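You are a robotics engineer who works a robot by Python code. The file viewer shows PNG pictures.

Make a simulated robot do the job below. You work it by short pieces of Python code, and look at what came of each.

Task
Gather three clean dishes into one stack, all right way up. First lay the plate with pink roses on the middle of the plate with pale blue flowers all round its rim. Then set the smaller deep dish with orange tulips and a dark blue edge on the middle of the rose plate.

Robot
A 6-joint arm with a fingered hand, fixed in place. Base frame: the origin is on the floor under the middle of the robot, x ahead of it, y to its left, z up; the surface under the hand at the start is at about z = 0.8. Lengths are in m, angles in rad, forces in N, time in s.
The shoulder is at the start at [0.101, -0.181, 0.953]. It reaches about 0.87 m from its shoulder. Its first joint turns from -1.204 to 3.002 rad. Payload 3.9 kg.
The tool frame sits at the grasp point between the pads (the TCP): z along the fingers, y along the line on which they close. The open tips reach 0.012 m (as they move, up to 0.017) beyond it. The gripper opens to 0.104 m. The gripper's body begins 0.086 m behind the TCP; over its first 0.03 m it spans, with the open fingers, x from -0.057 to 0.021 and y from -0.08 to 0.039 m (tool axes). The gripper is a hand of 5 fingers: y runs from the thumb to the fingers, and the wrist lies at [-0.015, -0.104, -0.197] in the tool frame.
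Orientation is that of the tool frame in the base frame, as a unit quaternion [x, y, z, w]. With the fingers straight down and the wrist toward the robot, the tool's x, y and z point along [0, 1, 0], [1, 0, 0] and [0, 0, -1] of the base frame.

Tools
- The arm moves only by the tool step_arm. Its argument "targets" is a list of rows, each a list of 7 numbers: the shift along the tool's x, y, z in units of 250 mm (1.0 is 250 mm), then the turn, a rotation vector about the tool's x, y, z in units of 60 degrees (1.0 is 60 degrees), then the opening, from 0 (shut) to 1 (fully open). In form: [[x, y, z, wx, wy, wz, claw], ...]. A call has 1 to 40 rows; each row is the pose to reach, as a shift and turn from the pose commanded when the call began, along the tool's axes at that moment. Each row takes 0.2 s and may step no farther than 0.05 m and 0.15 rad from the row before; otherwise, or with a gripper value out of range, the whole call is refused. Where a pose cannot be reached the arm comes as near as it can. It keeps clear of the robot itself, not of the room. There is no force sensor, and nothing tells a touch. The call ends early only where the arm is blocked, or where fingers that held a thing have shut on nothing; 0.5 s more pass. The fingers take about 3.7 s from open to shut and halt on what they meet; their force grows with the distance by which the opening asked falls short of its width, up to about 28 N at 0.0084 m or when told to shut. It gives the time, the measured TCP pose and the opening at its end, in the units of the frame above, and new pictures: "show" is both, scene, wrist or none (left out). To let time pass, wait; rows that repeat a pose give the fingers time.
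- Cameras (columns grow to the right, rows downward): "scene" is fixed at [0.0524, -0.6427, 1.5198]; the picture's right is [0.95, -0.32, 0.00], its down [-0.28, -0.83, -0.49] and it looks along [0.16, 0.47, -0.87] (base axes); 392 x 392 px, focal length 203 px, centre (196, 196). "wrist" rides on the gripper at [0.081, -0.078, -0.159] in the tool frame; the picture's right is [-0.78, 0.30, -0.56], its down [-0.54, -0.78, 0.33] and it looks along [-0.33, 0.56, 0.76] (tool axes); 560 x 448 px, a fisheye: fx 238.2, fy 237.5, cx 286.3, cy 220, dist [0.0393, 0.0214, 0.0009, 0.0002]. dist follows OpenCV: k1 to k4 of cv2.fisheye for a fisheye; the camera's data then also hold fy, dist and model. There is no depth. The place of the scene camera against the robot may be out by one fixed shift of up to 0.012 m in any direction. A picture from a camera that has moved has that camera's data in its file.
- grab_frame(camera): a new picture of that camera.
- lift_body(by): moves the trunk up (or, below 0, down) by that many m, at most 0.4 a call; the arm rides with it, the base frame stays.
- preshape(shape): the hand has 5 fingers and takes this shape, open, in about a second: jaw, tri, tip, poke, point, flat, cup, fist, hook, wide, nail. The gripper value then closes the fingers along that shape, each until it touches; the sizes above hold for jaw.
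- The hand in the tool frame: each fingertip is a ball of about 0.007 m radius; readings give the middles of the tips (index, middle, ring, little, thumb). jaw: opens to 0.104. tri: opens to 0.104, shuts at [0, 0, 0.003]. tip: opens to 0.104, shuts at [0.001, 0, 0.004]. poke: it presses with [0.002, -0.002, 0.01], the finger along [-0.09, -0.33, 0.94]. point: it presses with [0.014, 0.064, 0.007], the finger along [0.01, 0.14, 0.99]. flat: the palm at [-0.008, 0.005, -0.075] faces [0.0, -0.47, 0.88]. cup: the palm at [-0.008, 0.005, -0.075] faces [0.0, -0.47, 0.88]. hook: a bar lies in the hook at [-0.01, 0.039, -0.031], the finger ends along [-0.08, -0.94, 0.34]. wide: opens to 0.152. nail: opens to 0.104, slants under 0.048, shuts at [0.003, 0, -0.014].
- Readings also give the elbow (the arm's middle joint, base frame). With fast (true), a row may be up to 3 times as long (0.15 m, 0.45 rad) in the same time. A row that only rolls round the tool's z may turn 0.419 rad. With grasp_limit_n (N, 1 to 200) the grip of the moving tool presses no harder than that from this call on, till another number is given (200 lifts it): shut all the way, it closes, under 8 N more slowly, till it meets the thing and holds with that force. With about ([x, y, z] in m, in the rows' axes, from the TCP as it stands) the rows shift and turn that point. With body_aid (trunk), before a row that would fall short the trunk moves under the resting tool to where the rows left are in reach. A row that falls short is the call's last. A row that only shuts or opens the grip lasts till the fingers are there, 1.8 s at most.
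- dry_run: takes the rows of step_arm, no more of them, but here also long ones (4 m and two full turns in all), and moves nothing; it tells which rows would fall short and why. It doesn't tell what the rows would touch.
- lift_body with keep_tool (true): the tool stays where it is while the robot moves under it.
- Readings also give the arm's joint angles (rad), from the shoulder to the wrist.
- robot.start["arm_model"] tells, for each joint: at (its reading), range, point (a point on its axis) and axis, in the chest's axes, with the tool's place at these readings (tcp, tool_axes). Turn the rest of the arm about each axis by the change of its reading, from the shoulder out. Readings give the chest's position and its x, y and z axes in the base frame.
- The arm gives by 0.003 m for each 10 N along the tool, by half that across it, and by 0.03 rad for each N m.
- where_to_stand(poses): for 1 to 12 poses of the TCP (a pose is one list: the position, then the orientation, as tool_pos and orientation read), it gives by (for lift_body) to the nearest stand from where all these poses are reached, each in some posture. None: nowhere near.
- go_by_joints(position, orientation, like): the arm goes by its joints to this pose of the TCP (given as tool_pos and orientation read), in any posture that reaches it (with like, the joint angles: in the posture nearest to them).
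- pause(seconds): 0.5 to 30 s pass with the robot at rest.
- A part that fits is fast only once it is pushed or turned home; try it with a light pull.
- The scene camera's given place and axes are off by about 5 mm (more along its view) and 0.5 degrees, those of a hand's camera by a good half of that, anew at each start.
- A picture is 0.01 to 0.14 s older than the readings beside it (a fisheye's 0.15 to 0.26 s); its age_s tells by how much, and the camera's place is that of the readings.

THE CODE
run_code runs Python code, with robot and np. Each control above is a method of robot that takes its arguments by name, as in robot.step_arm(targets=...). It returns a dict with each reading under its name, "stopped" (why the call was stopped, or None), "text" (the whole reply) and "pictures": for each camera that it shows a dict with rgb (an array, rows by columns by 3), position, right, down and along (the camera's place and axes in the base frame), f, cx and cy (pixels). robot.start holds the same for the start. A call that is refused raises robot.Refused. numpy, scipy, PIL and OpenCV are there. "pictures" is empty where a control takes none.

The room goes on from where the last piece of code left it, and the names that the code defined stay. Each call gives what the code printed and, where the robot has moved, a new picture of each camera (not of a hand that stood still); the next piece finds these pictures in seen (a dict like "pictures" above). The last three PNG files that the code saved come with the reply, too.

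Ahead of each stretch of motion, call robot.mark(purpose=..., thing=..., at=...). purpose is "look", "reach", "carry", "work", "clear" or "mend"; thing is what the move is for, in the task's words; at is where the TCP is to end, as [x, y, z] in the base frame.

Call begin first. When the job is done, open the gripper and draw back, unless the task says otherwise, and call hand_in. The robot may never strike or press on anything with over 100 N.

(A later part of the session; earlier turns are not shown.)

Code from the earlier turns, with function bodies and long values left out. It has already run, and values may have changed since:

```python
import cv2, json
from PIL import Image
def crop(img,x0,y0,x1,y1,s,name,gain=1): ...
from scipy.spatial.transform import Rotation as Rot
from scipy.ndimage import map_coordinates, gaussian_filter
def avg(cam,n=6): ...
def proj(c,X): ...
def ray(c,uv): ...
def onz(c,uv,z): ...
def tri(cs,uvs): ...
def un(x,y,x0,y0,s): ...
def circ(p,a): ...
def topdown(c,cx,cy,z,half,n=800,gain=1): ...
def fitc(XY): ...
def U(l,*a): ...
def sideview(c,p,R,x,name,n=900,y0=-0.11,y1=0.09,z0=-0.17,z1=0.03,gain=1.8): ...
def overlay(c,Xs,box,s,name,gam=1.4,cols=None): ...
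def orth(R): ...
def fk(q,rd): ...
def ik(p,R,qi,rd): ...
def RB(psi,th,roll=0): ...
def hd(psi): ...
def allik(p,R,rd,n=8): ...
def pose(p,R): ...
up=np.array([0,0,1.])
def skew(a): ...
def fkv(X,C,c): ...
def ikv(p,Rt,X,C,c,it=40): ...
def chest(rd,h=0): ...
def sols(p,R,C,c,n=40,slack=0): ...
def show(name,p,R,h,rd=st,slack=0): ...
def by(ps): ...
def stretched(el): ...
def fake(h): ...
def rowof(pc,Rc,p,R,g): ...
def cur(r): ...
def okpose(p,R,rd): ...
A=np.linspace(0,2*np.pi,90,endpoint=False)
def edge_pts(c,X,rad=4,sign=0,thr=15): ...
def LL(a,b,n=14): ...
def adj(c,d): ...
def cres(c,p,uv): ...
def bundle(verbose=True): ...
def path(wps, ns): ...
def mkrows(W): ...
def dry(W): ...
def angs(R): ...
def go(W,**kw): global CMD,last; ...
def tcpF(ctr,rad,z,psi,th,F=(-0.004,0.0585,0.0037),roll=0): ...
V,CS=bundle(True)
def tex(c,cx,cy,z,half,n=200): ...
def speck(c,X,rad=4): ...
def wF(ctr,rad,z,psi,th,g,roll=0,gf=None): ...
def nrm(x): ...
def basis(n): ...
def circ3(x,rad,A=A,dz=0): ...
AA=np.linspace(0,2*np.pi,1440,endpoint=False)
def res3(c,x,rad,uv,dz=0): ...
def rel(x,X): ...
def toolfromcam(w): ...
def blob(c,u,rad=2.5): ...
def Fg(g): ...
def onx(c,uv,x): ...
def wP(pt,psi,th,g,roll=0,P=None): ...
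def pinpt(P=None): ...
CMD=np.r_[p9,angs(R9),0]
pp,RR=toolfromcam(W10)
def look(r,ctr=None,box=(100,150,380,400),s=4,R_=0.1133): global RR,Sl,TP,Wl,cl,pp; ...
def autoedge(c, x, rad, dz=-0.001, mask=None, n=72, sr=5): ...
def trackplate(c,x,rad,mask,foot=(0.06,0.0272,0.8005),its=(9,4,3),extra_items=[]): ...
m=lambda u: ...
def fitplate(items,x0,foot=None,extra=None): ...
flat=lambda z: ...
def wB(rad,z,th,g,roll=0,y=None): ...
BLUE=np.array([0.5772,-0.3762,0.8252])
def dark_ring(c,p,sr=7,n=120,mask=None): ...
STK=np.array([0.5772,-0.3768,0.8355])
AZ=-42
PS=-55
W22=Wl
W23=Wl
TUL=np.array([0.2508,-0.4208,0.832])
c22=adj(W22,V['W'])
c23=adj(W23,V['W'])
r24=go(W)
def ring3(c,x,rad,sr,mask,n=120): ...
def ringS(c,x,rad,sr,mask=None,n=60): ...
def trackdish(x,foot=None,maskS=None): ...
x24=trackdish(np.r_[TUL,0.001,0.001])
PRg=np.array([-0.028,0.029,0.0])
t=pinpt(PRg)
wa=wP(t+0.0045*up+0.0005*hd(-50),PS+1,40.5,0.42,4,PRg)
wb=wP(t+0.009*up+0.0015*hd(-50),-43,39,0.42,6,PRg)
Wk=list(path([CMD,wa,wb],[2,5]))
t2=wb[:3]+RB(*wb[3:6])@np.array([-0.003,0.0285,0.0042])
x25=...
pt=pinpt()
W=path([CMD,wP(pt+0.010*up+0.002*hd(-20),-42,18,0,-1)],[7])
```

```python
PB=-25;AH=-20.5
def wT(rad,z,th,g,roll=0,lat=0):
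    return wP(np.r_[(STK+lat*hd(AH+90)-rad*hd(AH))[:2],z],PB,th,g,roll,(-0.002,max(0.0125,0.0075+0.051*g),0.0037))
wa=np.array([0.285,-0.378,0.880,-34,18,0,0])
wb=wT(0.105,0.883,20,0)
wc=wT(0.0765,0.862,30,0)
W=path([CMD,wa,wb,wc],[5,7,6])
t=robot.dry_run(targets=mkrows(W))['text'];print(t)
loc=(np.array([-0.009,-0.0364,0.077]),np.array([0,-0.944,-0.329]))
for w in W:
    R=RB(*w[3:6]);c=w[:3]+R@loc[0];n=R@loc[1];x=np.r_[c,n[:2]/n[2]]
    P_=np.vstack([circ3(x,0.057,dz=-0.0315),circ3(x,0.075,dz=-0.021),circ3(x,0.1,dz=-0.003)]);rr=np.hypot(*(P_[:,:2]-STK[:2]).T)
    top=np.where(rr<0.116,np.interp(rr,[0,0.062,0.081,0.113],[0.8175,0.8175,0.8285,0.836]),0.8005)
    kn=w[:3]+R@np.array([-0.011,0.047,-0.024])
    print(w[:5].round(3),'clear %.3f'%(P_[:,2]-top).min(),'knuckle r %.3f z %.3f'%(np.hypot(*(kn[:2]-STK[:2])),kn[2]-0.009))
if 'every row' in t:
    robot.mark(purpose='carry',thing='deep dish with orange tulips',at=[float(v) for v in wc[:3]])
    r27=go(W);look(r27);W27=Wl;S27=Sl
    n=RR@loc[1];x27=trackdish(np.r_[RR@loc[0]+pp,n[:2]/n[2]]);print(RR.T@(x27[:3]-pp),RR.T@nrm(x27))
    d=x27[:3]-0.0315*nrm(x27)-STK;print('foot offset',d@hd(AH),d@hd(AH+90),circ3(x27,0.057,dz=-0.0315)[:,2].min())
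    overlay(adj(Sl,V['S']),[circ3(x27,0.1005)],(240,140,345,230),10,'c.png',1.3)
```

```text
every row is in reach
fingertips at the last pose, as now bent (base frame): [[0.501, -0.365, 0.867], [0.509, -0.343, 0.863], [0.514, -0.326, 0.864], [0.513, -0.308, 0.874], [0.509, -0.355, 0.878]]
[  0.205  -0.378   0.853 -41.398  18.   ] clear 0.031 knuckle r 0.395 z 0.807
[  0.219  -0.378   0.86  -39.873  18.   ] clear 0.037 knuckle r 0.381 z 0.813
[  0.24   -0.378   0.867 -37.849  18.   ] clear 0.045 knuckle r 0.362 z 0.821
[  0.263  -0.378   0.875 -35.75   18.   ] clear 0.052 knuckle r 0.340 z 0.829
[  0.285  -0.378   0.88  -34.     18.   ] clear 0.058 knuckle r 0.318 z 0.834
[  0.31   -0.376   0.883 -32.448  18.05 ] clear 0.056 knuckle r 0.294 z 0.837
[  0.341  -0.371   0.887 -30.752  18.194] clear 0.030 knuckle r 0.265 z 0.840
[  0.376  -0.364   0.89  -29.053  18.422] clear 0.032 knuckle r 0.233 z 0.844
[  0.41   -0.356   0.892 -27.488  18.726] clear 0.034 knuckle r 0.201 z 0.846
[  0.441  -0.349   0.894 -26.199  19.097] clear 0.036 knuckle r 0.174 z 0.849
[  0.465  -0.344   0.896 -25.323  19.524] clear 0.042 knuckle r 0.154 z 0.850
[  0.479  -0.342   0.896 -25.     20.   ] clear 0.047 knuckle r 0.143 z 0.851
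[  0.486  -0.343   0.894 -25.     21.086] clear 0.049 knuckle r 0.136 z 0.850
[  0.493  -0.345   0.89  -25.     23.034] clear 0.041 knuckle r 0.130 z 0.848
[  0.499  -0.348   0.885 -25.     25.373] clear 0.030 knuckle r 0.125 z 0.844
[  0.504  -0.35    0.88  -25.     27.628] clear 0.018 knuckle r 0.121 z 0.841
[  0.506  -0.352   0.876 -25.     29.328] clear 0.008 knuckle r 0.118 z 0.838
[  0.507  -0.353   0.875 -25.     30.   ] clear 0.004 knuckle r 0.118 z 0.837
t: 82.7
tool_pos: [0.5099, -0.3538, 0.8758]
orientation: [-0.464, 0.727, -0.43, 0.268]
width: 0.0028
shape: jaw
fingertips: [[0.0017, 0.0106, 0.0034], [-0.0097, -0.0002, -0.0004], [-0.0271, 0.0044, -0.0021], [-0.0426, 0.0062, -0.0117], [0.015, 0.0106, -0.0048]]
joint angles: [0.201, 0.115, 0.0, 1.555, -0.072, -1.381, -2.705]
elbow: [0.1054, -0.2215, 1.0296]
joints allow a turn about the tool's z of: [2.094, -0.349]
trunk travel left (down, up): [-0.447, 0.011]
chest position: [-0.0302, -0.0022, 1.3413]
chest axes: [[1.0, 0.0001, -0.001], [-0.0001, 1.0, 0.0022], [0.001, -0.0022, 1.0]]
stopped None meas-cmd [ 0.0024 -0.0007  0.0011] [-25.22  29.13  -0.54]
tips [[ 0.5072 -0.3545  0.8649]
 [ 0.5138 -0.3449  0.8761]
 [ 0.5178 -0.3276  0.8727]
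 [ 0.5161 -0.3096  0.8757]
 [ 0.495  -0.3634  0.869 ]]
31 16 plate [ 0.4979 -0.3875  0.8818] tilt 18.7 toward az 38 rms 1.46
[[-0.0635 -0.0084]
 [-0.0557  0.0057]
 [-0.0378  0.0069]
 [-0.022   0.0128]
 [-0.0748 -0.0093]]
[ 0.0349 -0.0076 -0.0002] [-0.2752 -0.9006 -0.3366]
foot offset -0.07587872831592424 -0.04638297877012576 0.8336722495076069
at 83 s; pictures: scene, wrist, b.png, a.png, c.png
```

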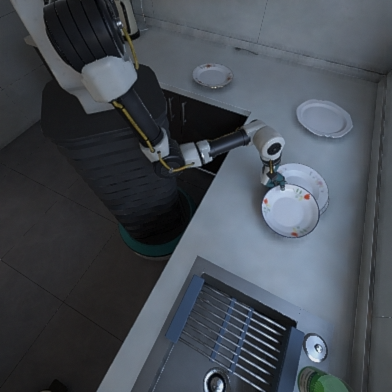

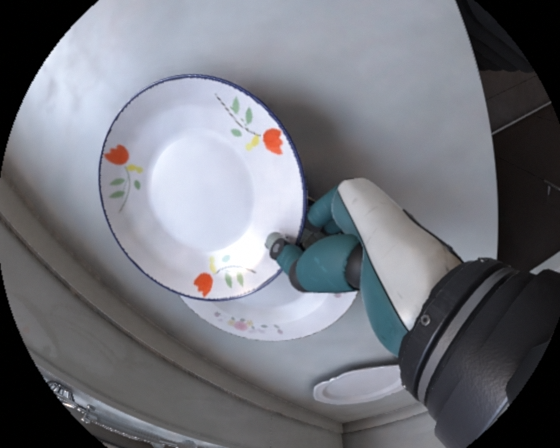

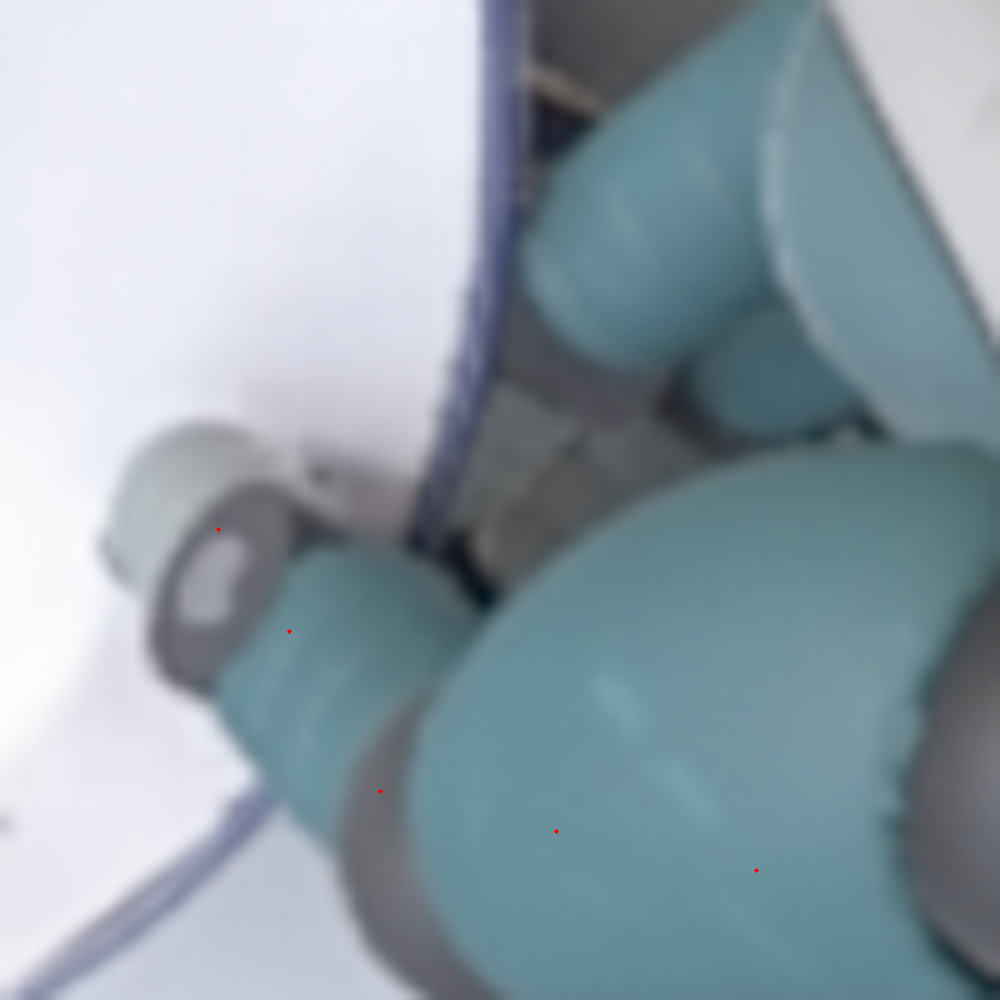

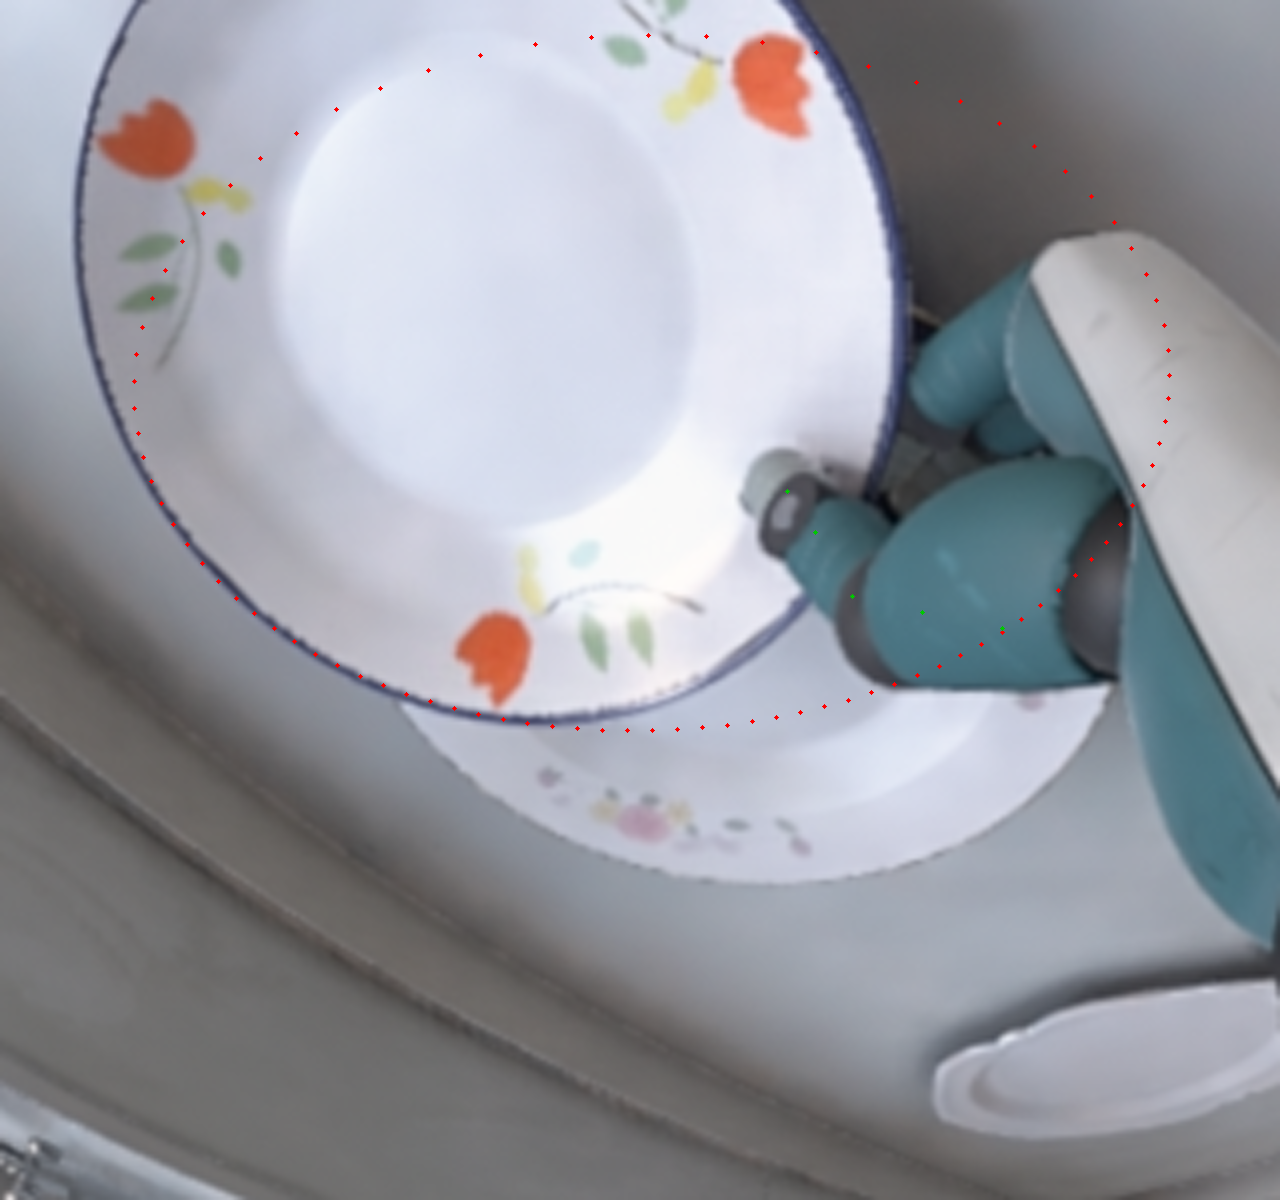

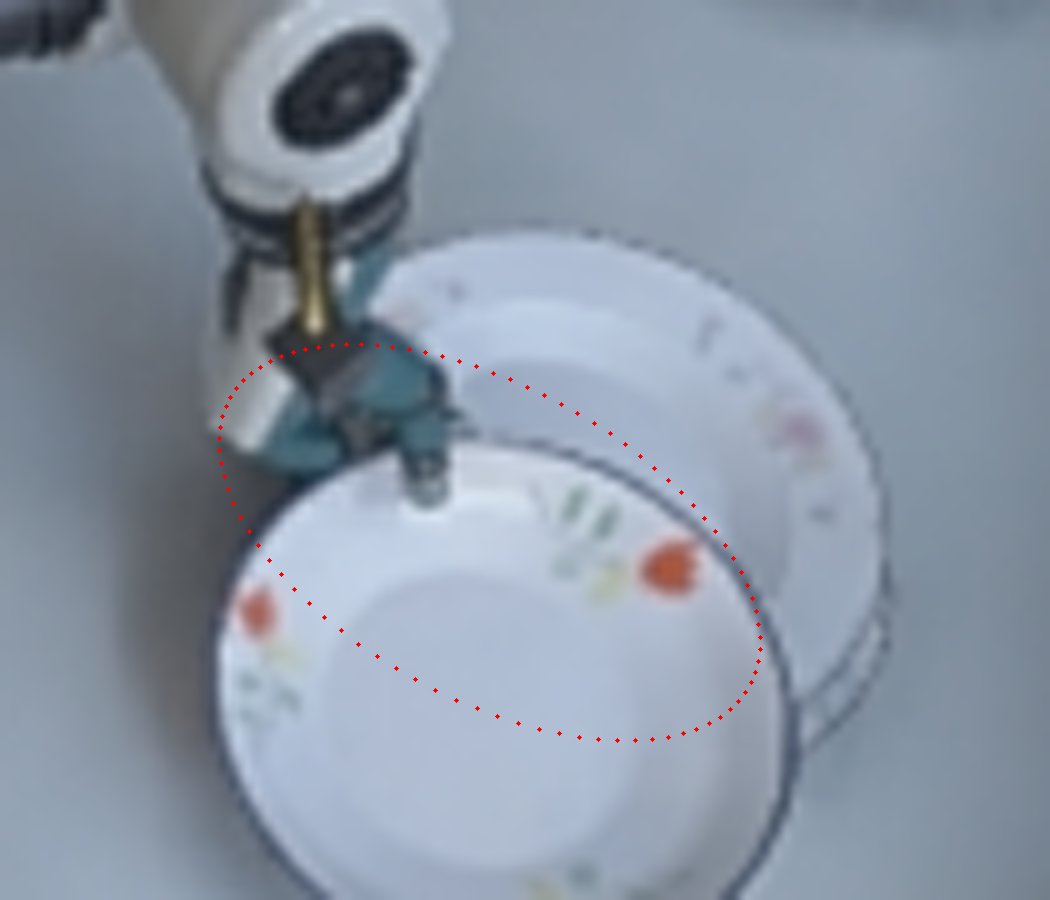

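```python
look(r27);W27=Wl;S27=avg('scene',12);Sl=S27
print(robot.dry_run(targets=[[0,0,0,0,0,0,0]])['text'])
uvd=np.array([(99,180),(112,122),(150,85),(195,74),(245,92),(285,135),(305,200),(295,250),(255,290),(215,299),(170,289),(130,258),(107,220)],float)
x=fitplate([(cl,uvd,0.0997,0,1)],np.array([0.52,-0.44,0.86,0.05,-0.2]))
x27=trackdish(x)
overlay(cl,[circ3(x27,0.0997),TP,circ(np.r_[STK,0.1133],A),circ(np.r_[STK[:2],0.825,0.1149],A)],(80,60,400,360),4,'a.png',1.2)
overlay(adj(Sl,V['S']),[circ3(x27,0.1005),TP,circ(np.r_[STK,0.1133],A),circ(np.r_[STK[:2],0.825,0.1149],A)],(250,150,340,245),12,'b.png',1.1)
crop(Sl['rgb'],250,150,340,245,12,'c.png',1.3)
print(RR.T@(x27[:3]-pp),RR.T@nrm(x27))
```

```text
every row is in reach
fingertips at the last pose, as now bent (base frame): [[0.505, -0.354, 0.863], [0.511, -0.344, 0.875], [0.515, -0.327, 0.871], [0.514, -0.308, 0.876], [0.493, -0.363, 0.868]]
plate [ 0.4804 -0.4473  0.8588] tilt 12.1 toward az -127 rms 0.58
113 47 plate [ 0.4804 -0.4468  0.8578] tilt 12.6 toward az -134 rms 0.85
[[-0.0058 -0.0125]
 [ 0.0072 -0.0041]
 [ 0.0239 -0.0108]
 [ 0.0411 -0.0104]
 [-0.0162 -0.0052]]
[0.0957 0.0093 0.0201] [ 0.217  -0.8157 -0.5362]
at 83 s; pictures: scene, wrist, a.png, b.png, c.png
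```

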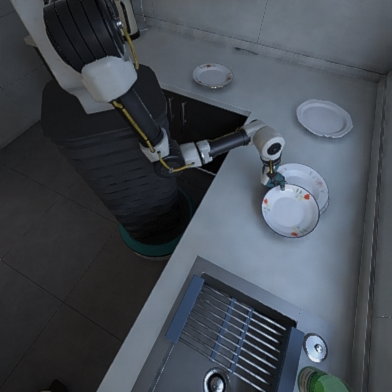

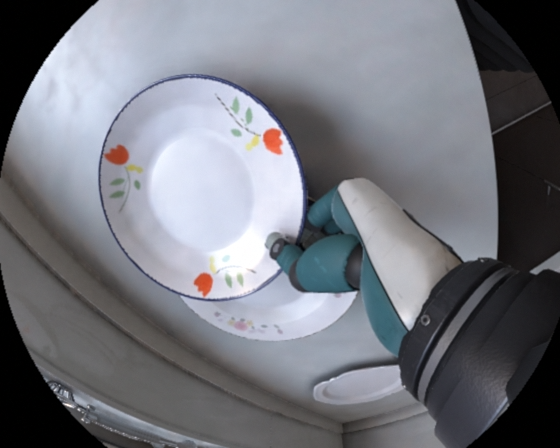

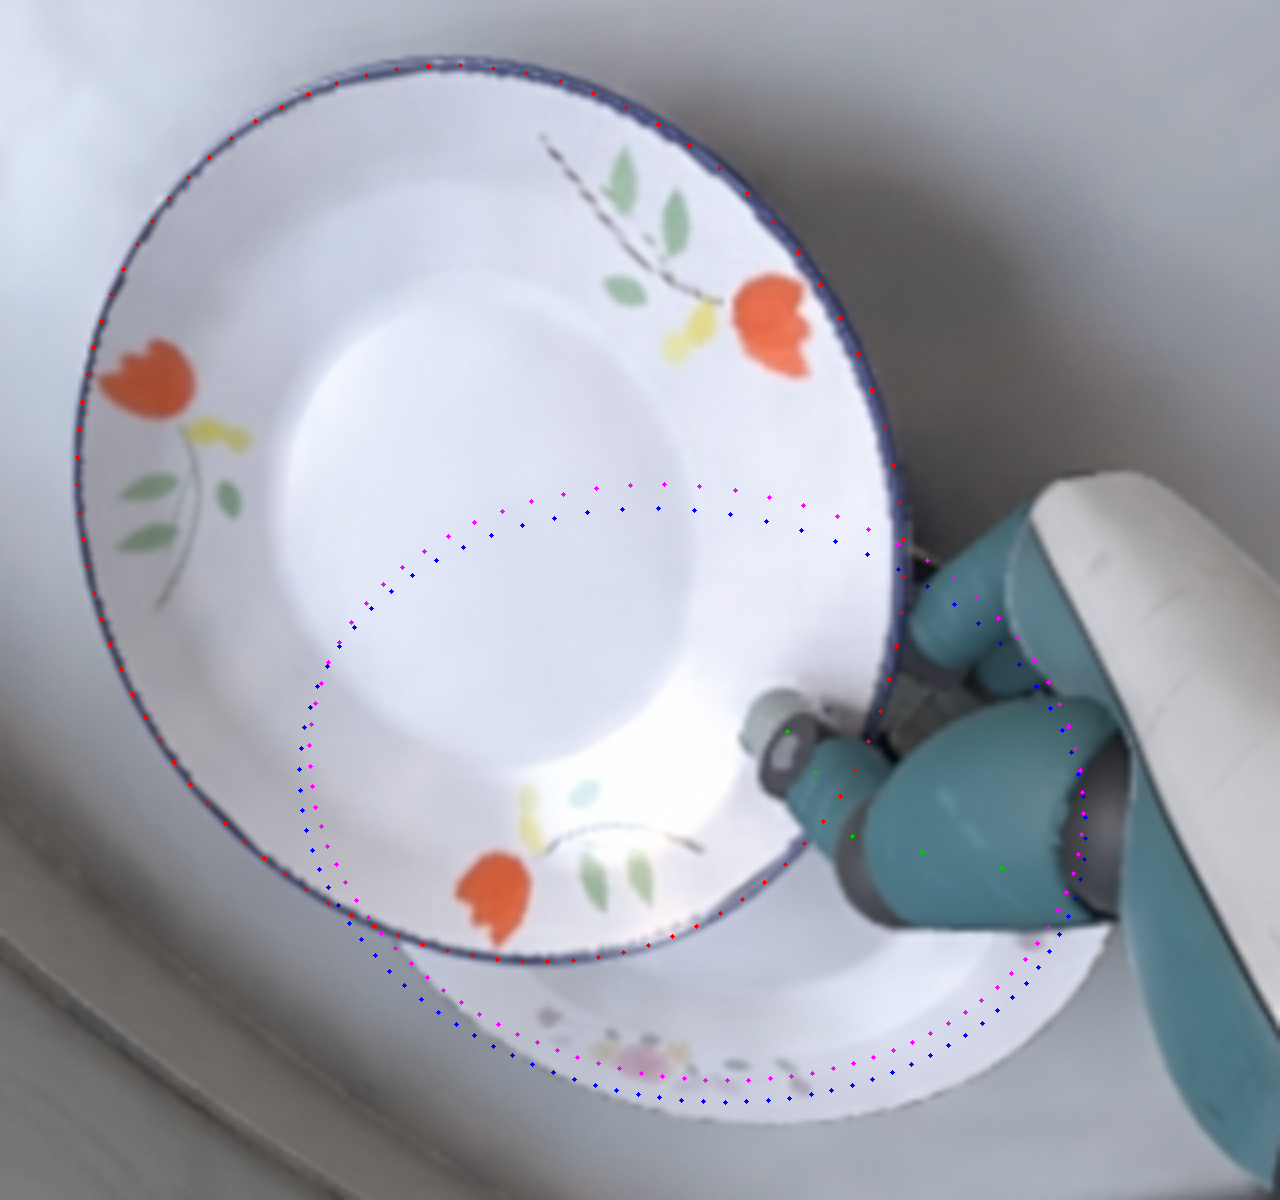

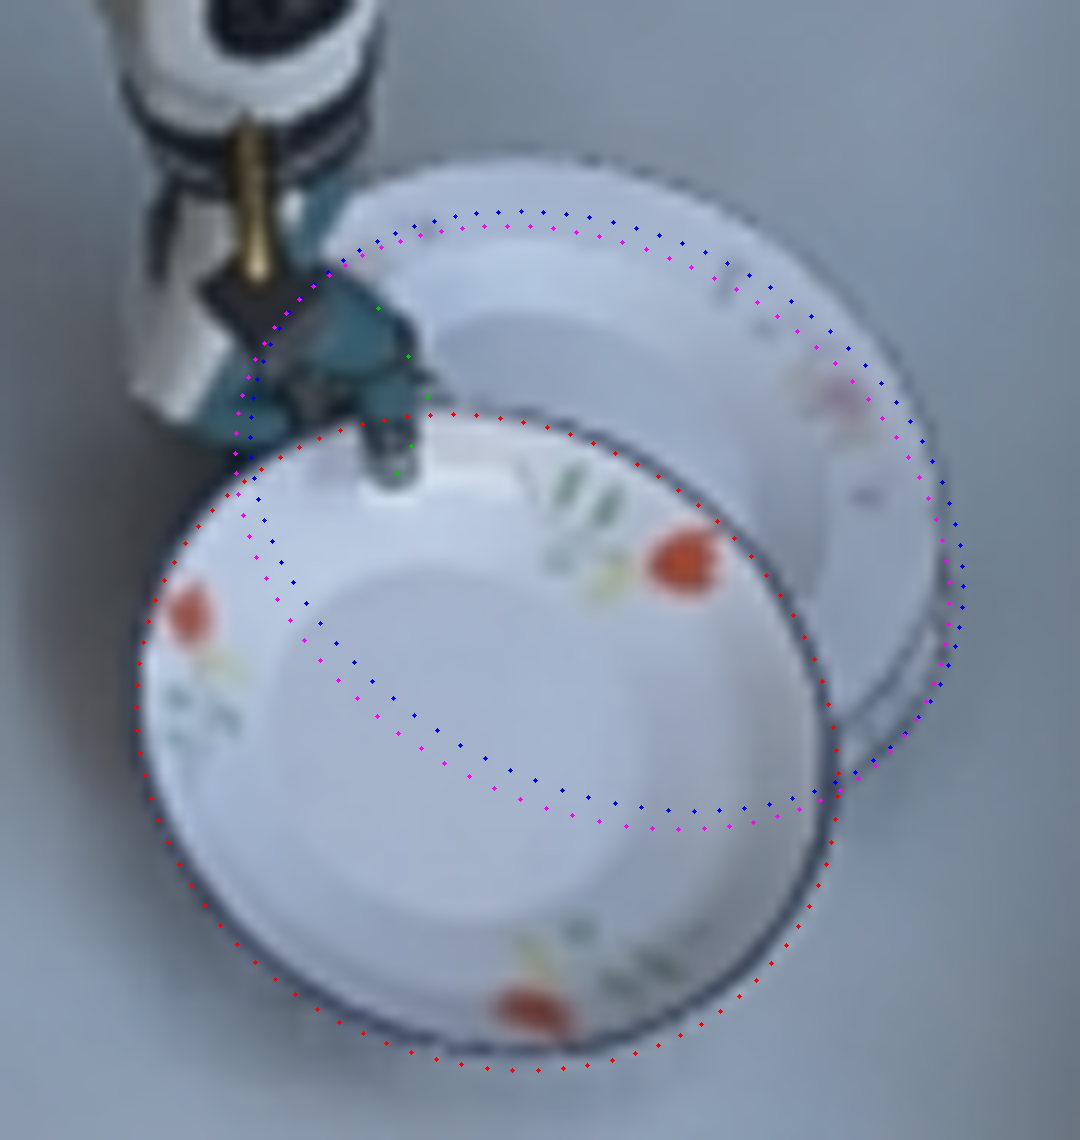

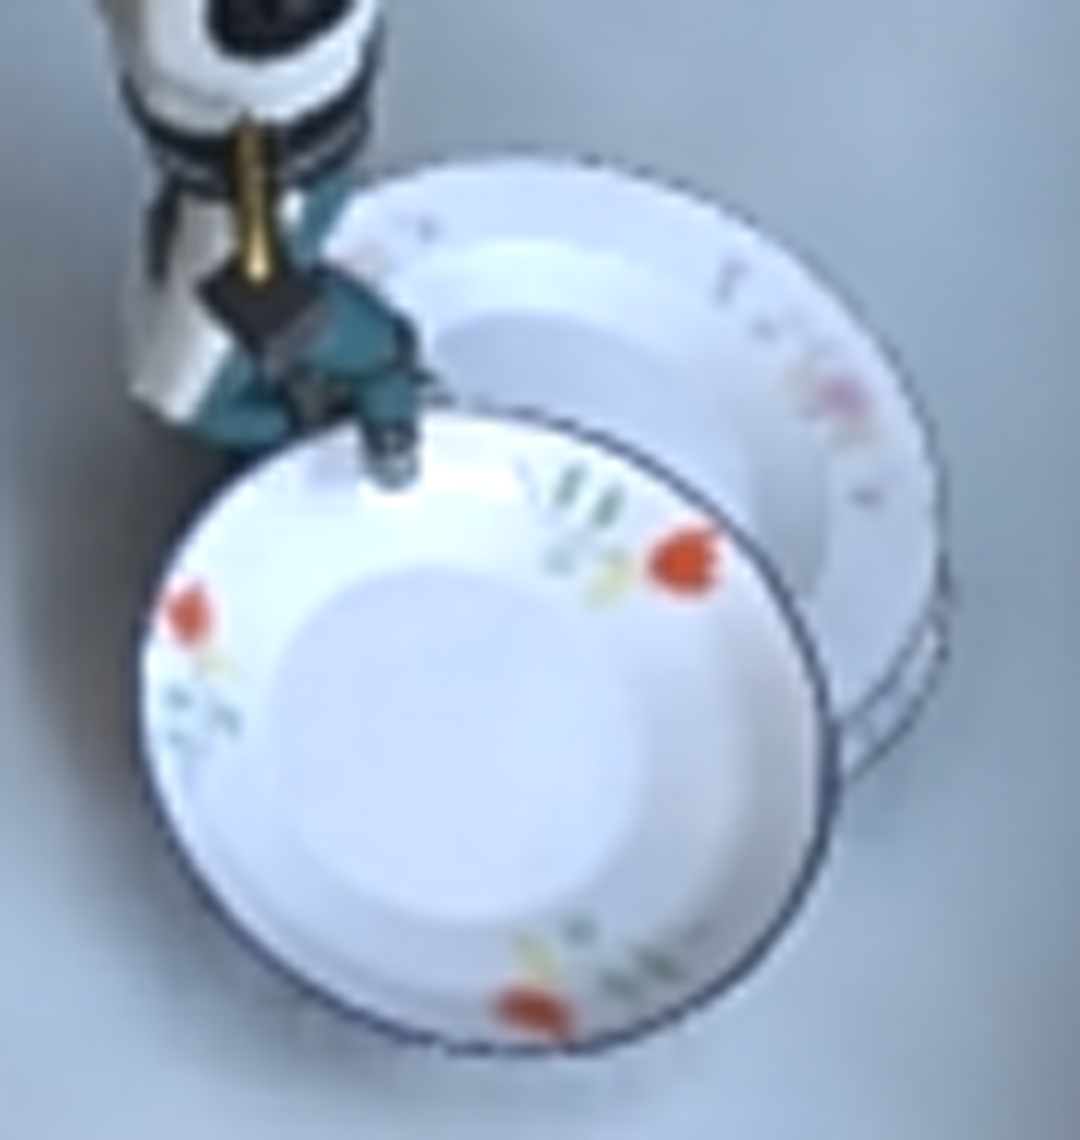

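```python
B27=(80,60,4)
uvr=U([(405,952),(470,1020),(560,1078),(660,1113),(770,1124),(880,1113),(980,1077),(1060,1015),(1108,940)],*B27)
umr=U([(545,982),(620,1025),(760,1055),(880,1042),(970,990)],*B27)
uir=U([(660,972),(760,995),(850,978),(910,935)],*B27)
usr=U([(360,187),(440,162),(530,154),(650,178),(770,243),(870,342),(935,460),(945,560),(915,655),(860,715)],250,150,12)
usi=U([(440,335),(520,312),(620,335),(700,395),(750,480)],250,150,12)
usb=U([(952,600),(940,680),(900,745),(855,782)],250,150,12)
Sa=adj(S27,V['S'])
xr=fitplate([(cl,uvr,0.1133,0,1),(cl,umr,0.0809,-0.007,2),(cl,uir,0.0624,-0.018,2),(Sa,usr,0.1128,0,0.5),(Sa,usi,0.0624,-0.018,1)],np.r_[STK+[0,0.02,0.003],0.01,-0.08])
xbl=fitplate([(Sa,usb,0.1149,0,0.5),(cl,U([(915,547),(940,562)],*B27),0.1149,-0.002,1)],np.r_[BLUE,0.001,0.001],extra=lambda x:np.r_[x[3:]/0.003,(x[2]-0.8251)/0.0003])
print(xr[:3]-xbl[:3],xr[:3]-0.027*nrm(xr))
ft=circ3(x27,0.056,dz=-0.0315);print('foot',ft[:,2].min(),ft[:,2].max(),x27[:3]-0.0315*nrm(x27))
def under(x,P_):
    q=rel(x,P_);return np.where(q[:,0]<0.1,np.interp(q[:,0],[0,0.055,0.065,0.073,0.085,0.1],[-0.0315,-0.0315,-0.0245,-0.021,-0.013,-0.003])-q[:,1],1)
for nm,P_ in [('rose',circ3(xr,0.1125,AA)),('blue',circ3(xbl,0.114,AA))]:
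    u=under(x27,P_);print(nm,'gap',u.min(),P_[u.argmin()])
KN=np.array([[-0.011,0.047,-0.024],[-0.028,0.043,-0.028],[-0.044,0.033,-0.035],[0.008,0.036,-0.028],[-0.011,0.024,-0.004]])
print(rel(xr,KN@RR.T+pp))
```

```text
plate [ 0.5818 -0.3625  0.8369] tilt 3.1 toward az -108 rms 0.80
plate [ 0.576  -0.3783  0.8251] tilt 0.0 toward az 144 rms 0.29
[0.0058 0.0158 0.0118] [ 0.5823 -0.3611  0.81  ]
foot 0.8148362740201108 0.8392579613822716 [ 0.4851 -0.4419  0.827 ]
rose gap -0.0018540637419712132 [ 0.4941 -0.4328  0.8318]
blue gap 0.0007442238334879892 [ 0.4975 -0.461   0.8251]
[[0.1135 0.0083]
 [0.1144 0.0127]
 [0.1176 0.0238]
 [0.1151 0.0211]
 [0.085  0.0188]]
at 83 s; pictures: none, as the robot has not moved
```

```python
look(r27)
Sa=adj(Sl,V['S'])
Image.fromarray(cv2.resize((255*(Wl['rgb']/255)**(1/1.3)).astype(np.uint8),None,fx=2,fy=2,interpolation=cv2.INTER_CUBIC)).save('a.png')
print(proj(Sa,np.array([x27[:3],xr[:3]])))
crop(Sl['rgb'],220,120,330,230,9,'b.png')
overlay(Sa,[circ3(x27,0.1005),circ3(xr,0.1133),circ(V['blue'],A),TP],(220,120,330,230),9,'c.png',1.0)
print(TP, x27, xr, V['blue'])
```

```text
[[289.6491 210.2402]
 [298.8492 186.9273]]
[[ 0.5067 -0.3552  0.8638]
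 [ 0.5134 -0.3456  0.875 ]
 [ 0.5174 -0.3283  0.8716]
 [ 0.5156 -0.3103  0.8746]
 [ 0.4946 -0.3642  0.868 ]] [ 0.4804 -0.4468  0.8578 -0.1544 -0.1616] [ 0.5818 -0.3625  0.8369 -0.0171 -0.0516] [ 0.5783 -0.3765  0.8246  0.1149]
at 83 s; pictures: a.png, b.png, c.png
```

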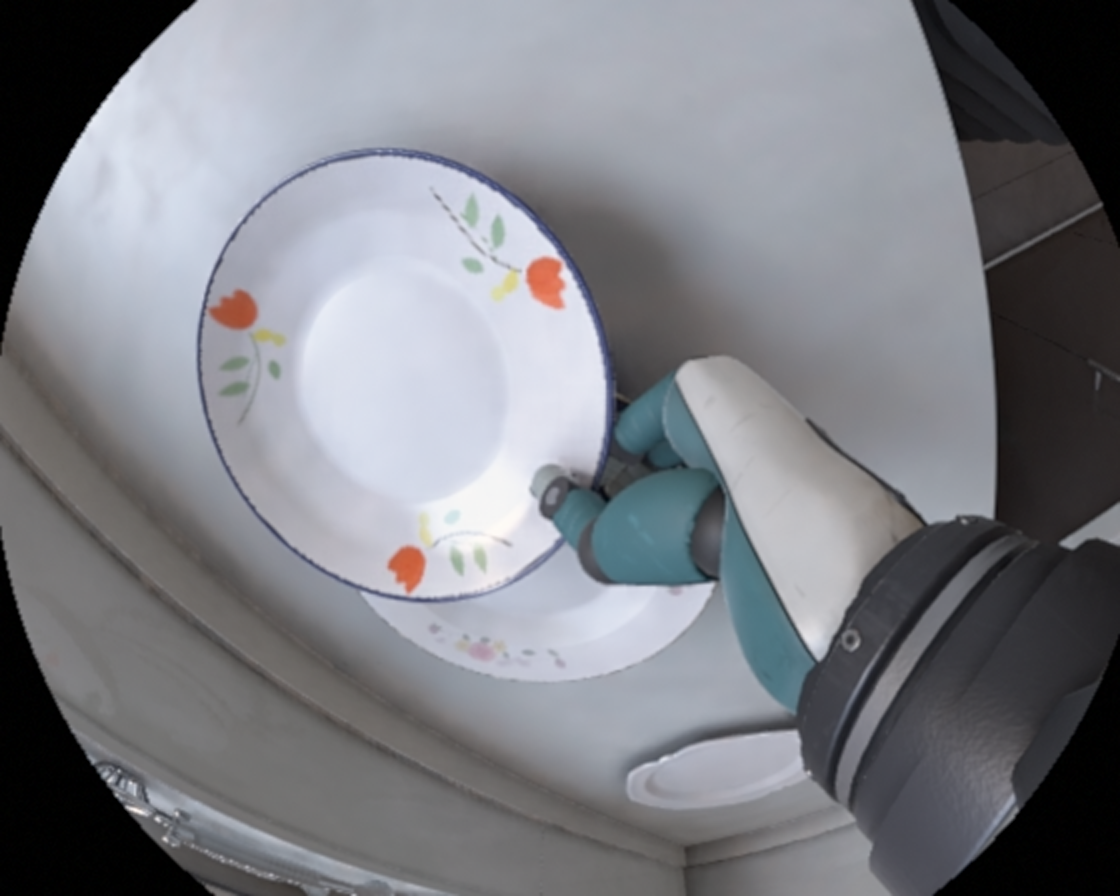

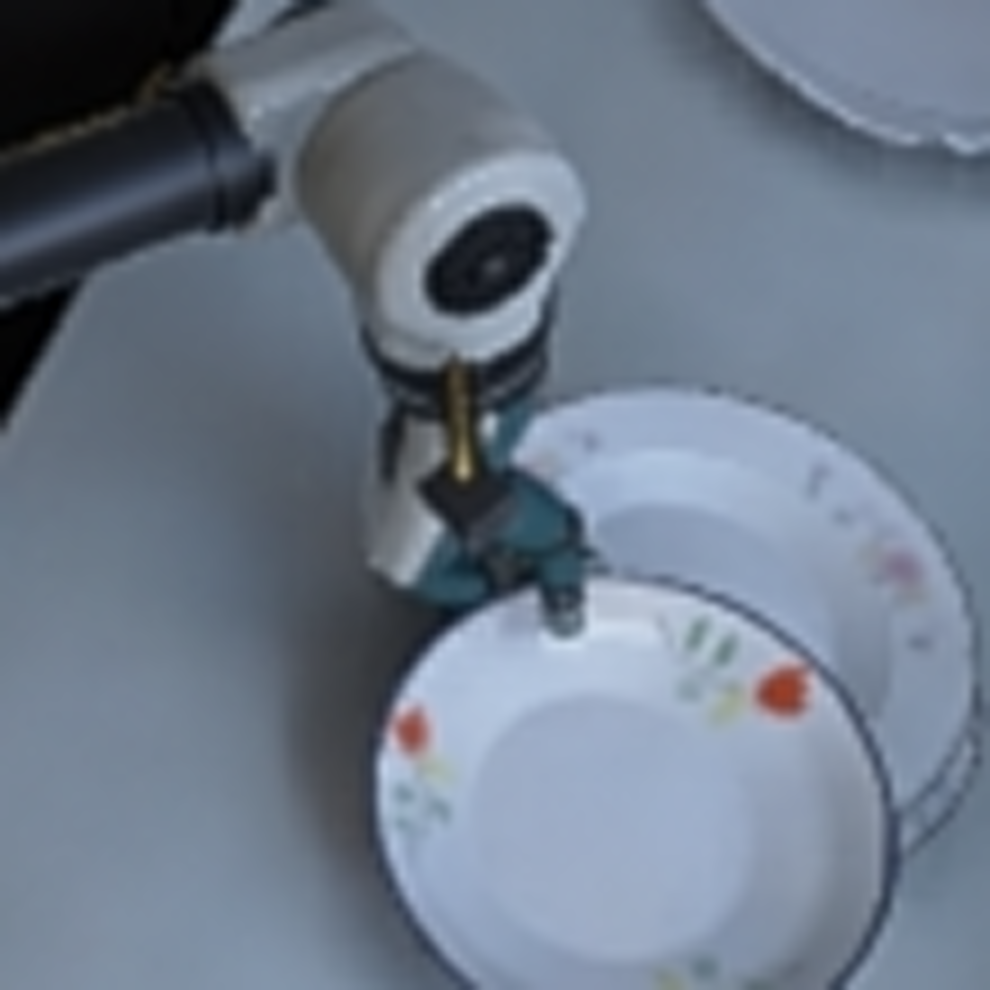

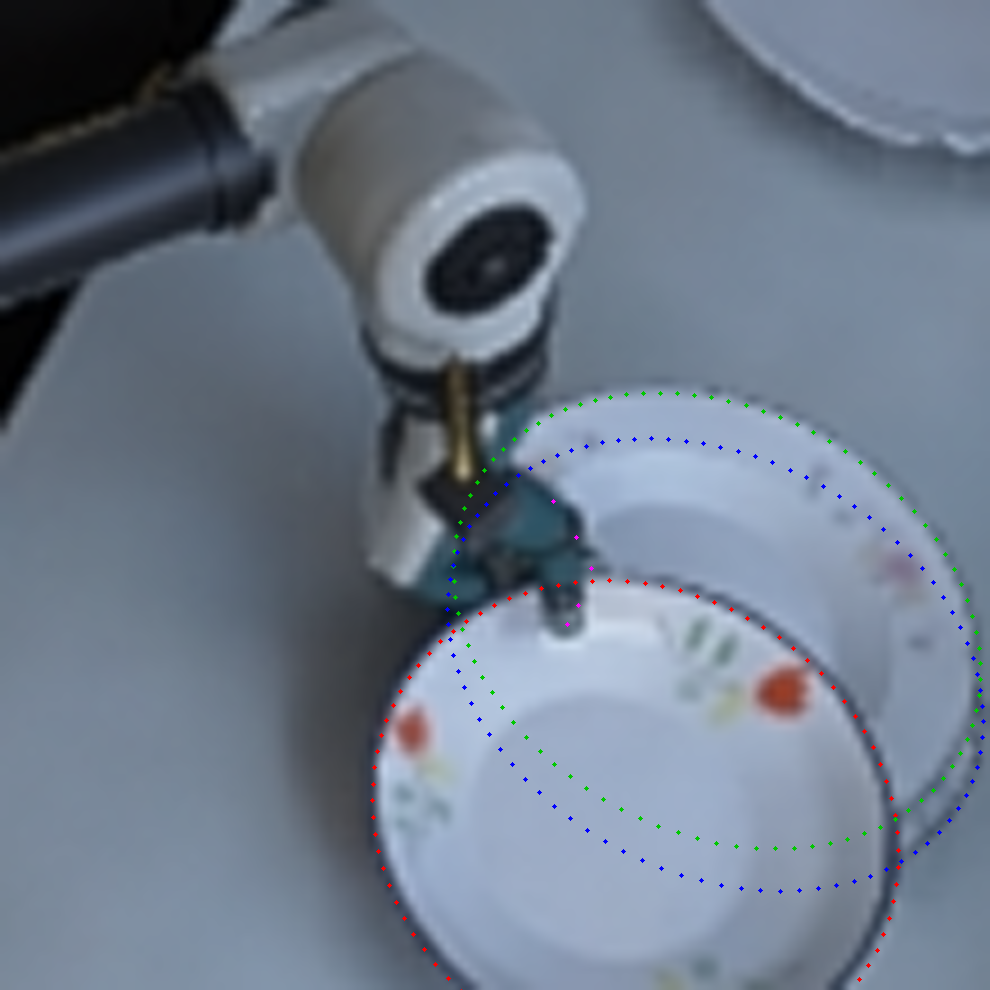

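```python
PP=np.array([0.008,0.0106,-0.0007])
p0=pinpt(PP);print(p0)
w1=wP(p0+[0.002,0.006,0.004],-25,32,0,0,PP)
w2=wP(p0+[0.011,0.030,0.005],-25,36,0,0,PP)
w3=wP(p0+[0.027,0.072,0.001],-25,42,0,0,PP)
dry(path([CMD,w1,w2,w3],[3,5,8]))
W=path([CMD,w1,w2],[3,6])
robot.mark(purpose="mend",thing="smaller deep dish with orange tulips",at=w3[:3].tolist())
r28=go(W)
look(r28)
x28=trackdish(x27+np.r_[0.009,0.029,0.005,0.03,0])
Sa=adj(Sl,V['S'])
overlay(Sa,[circ3(x28,0.1005),circ3(xr,0.1133),circ(V['blue'],A),TP],(240,140,330,240),9,'c.png',1.0)
```

```text
[ 0.4987 -0.3579  0.8658]
every row is in reach
fingertips at the last pose, as now bent (base frame): [[0.531, -0.282, 0.863], [0.54, -0.272, 0.875], [0.543, -0.255, 0.872], [0.543, -0.237, 0.878], [0.52, -0.291, 0.869]]
t: 84.8
tool_pos: [0.5203, -0.3223, 0.8782]
orientation: [-0.478, 0.748, -0.391, 0.242]
width: 0.0028
shape: jaw
fingertips: [[0.0017, 0.0106, 0.0034], [-0.0097, -0.0002, -0.0004], [-0.0271, 0.0044, -0.0021], [-0.0426, 0.0062, -0.0117], [0.0162, 0.0098, -0.0052]]
joint angles: [0.298, 0.052, 0.0, 1.485, -0.091, -1.503, -2.717]
elbow: [0.1363, -0.1991, 1.0378]
joints allow a turn about the tool's z of: [2.269, -0.349]
trunk travel left (down, up): [-0.447, 0.011]
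chest position: [-0.029, -0.0033, 1.3434]
chest axes: [[1.0, 0.0, -0.0014], [0.0, 1.0, 0.0024], [0.0014, -0.0024, 1.0]]
stopped None meas-cmd [ 0.001   0.0012 -0.0008] [-25.19  35.23  -0.67]
tips [[ 0.5165 -0.3225  0.8676]
 [ 0.5242 -0.3134  0.8785]
 [ 0.528  -0.296   0.8755]
 [ 0.5266 -0.2781  0.8794]
 [ 0.5044 -0.3328  0.8734]]
109 48 plate [ 0.4915 -0.4152  0.8672] tilt 7.8 toward az -112 rms 0.49
[[-0.0057 -0.012 ]
 [ 0.0066 -0.0028]
 [ 0.0238 -0.0081]
 [ 0.0409 -0.0064]
 [-0.0174 -0.0044]]
at 85 s; pictures: scene, wrist, b.png, a.png, c.png
```

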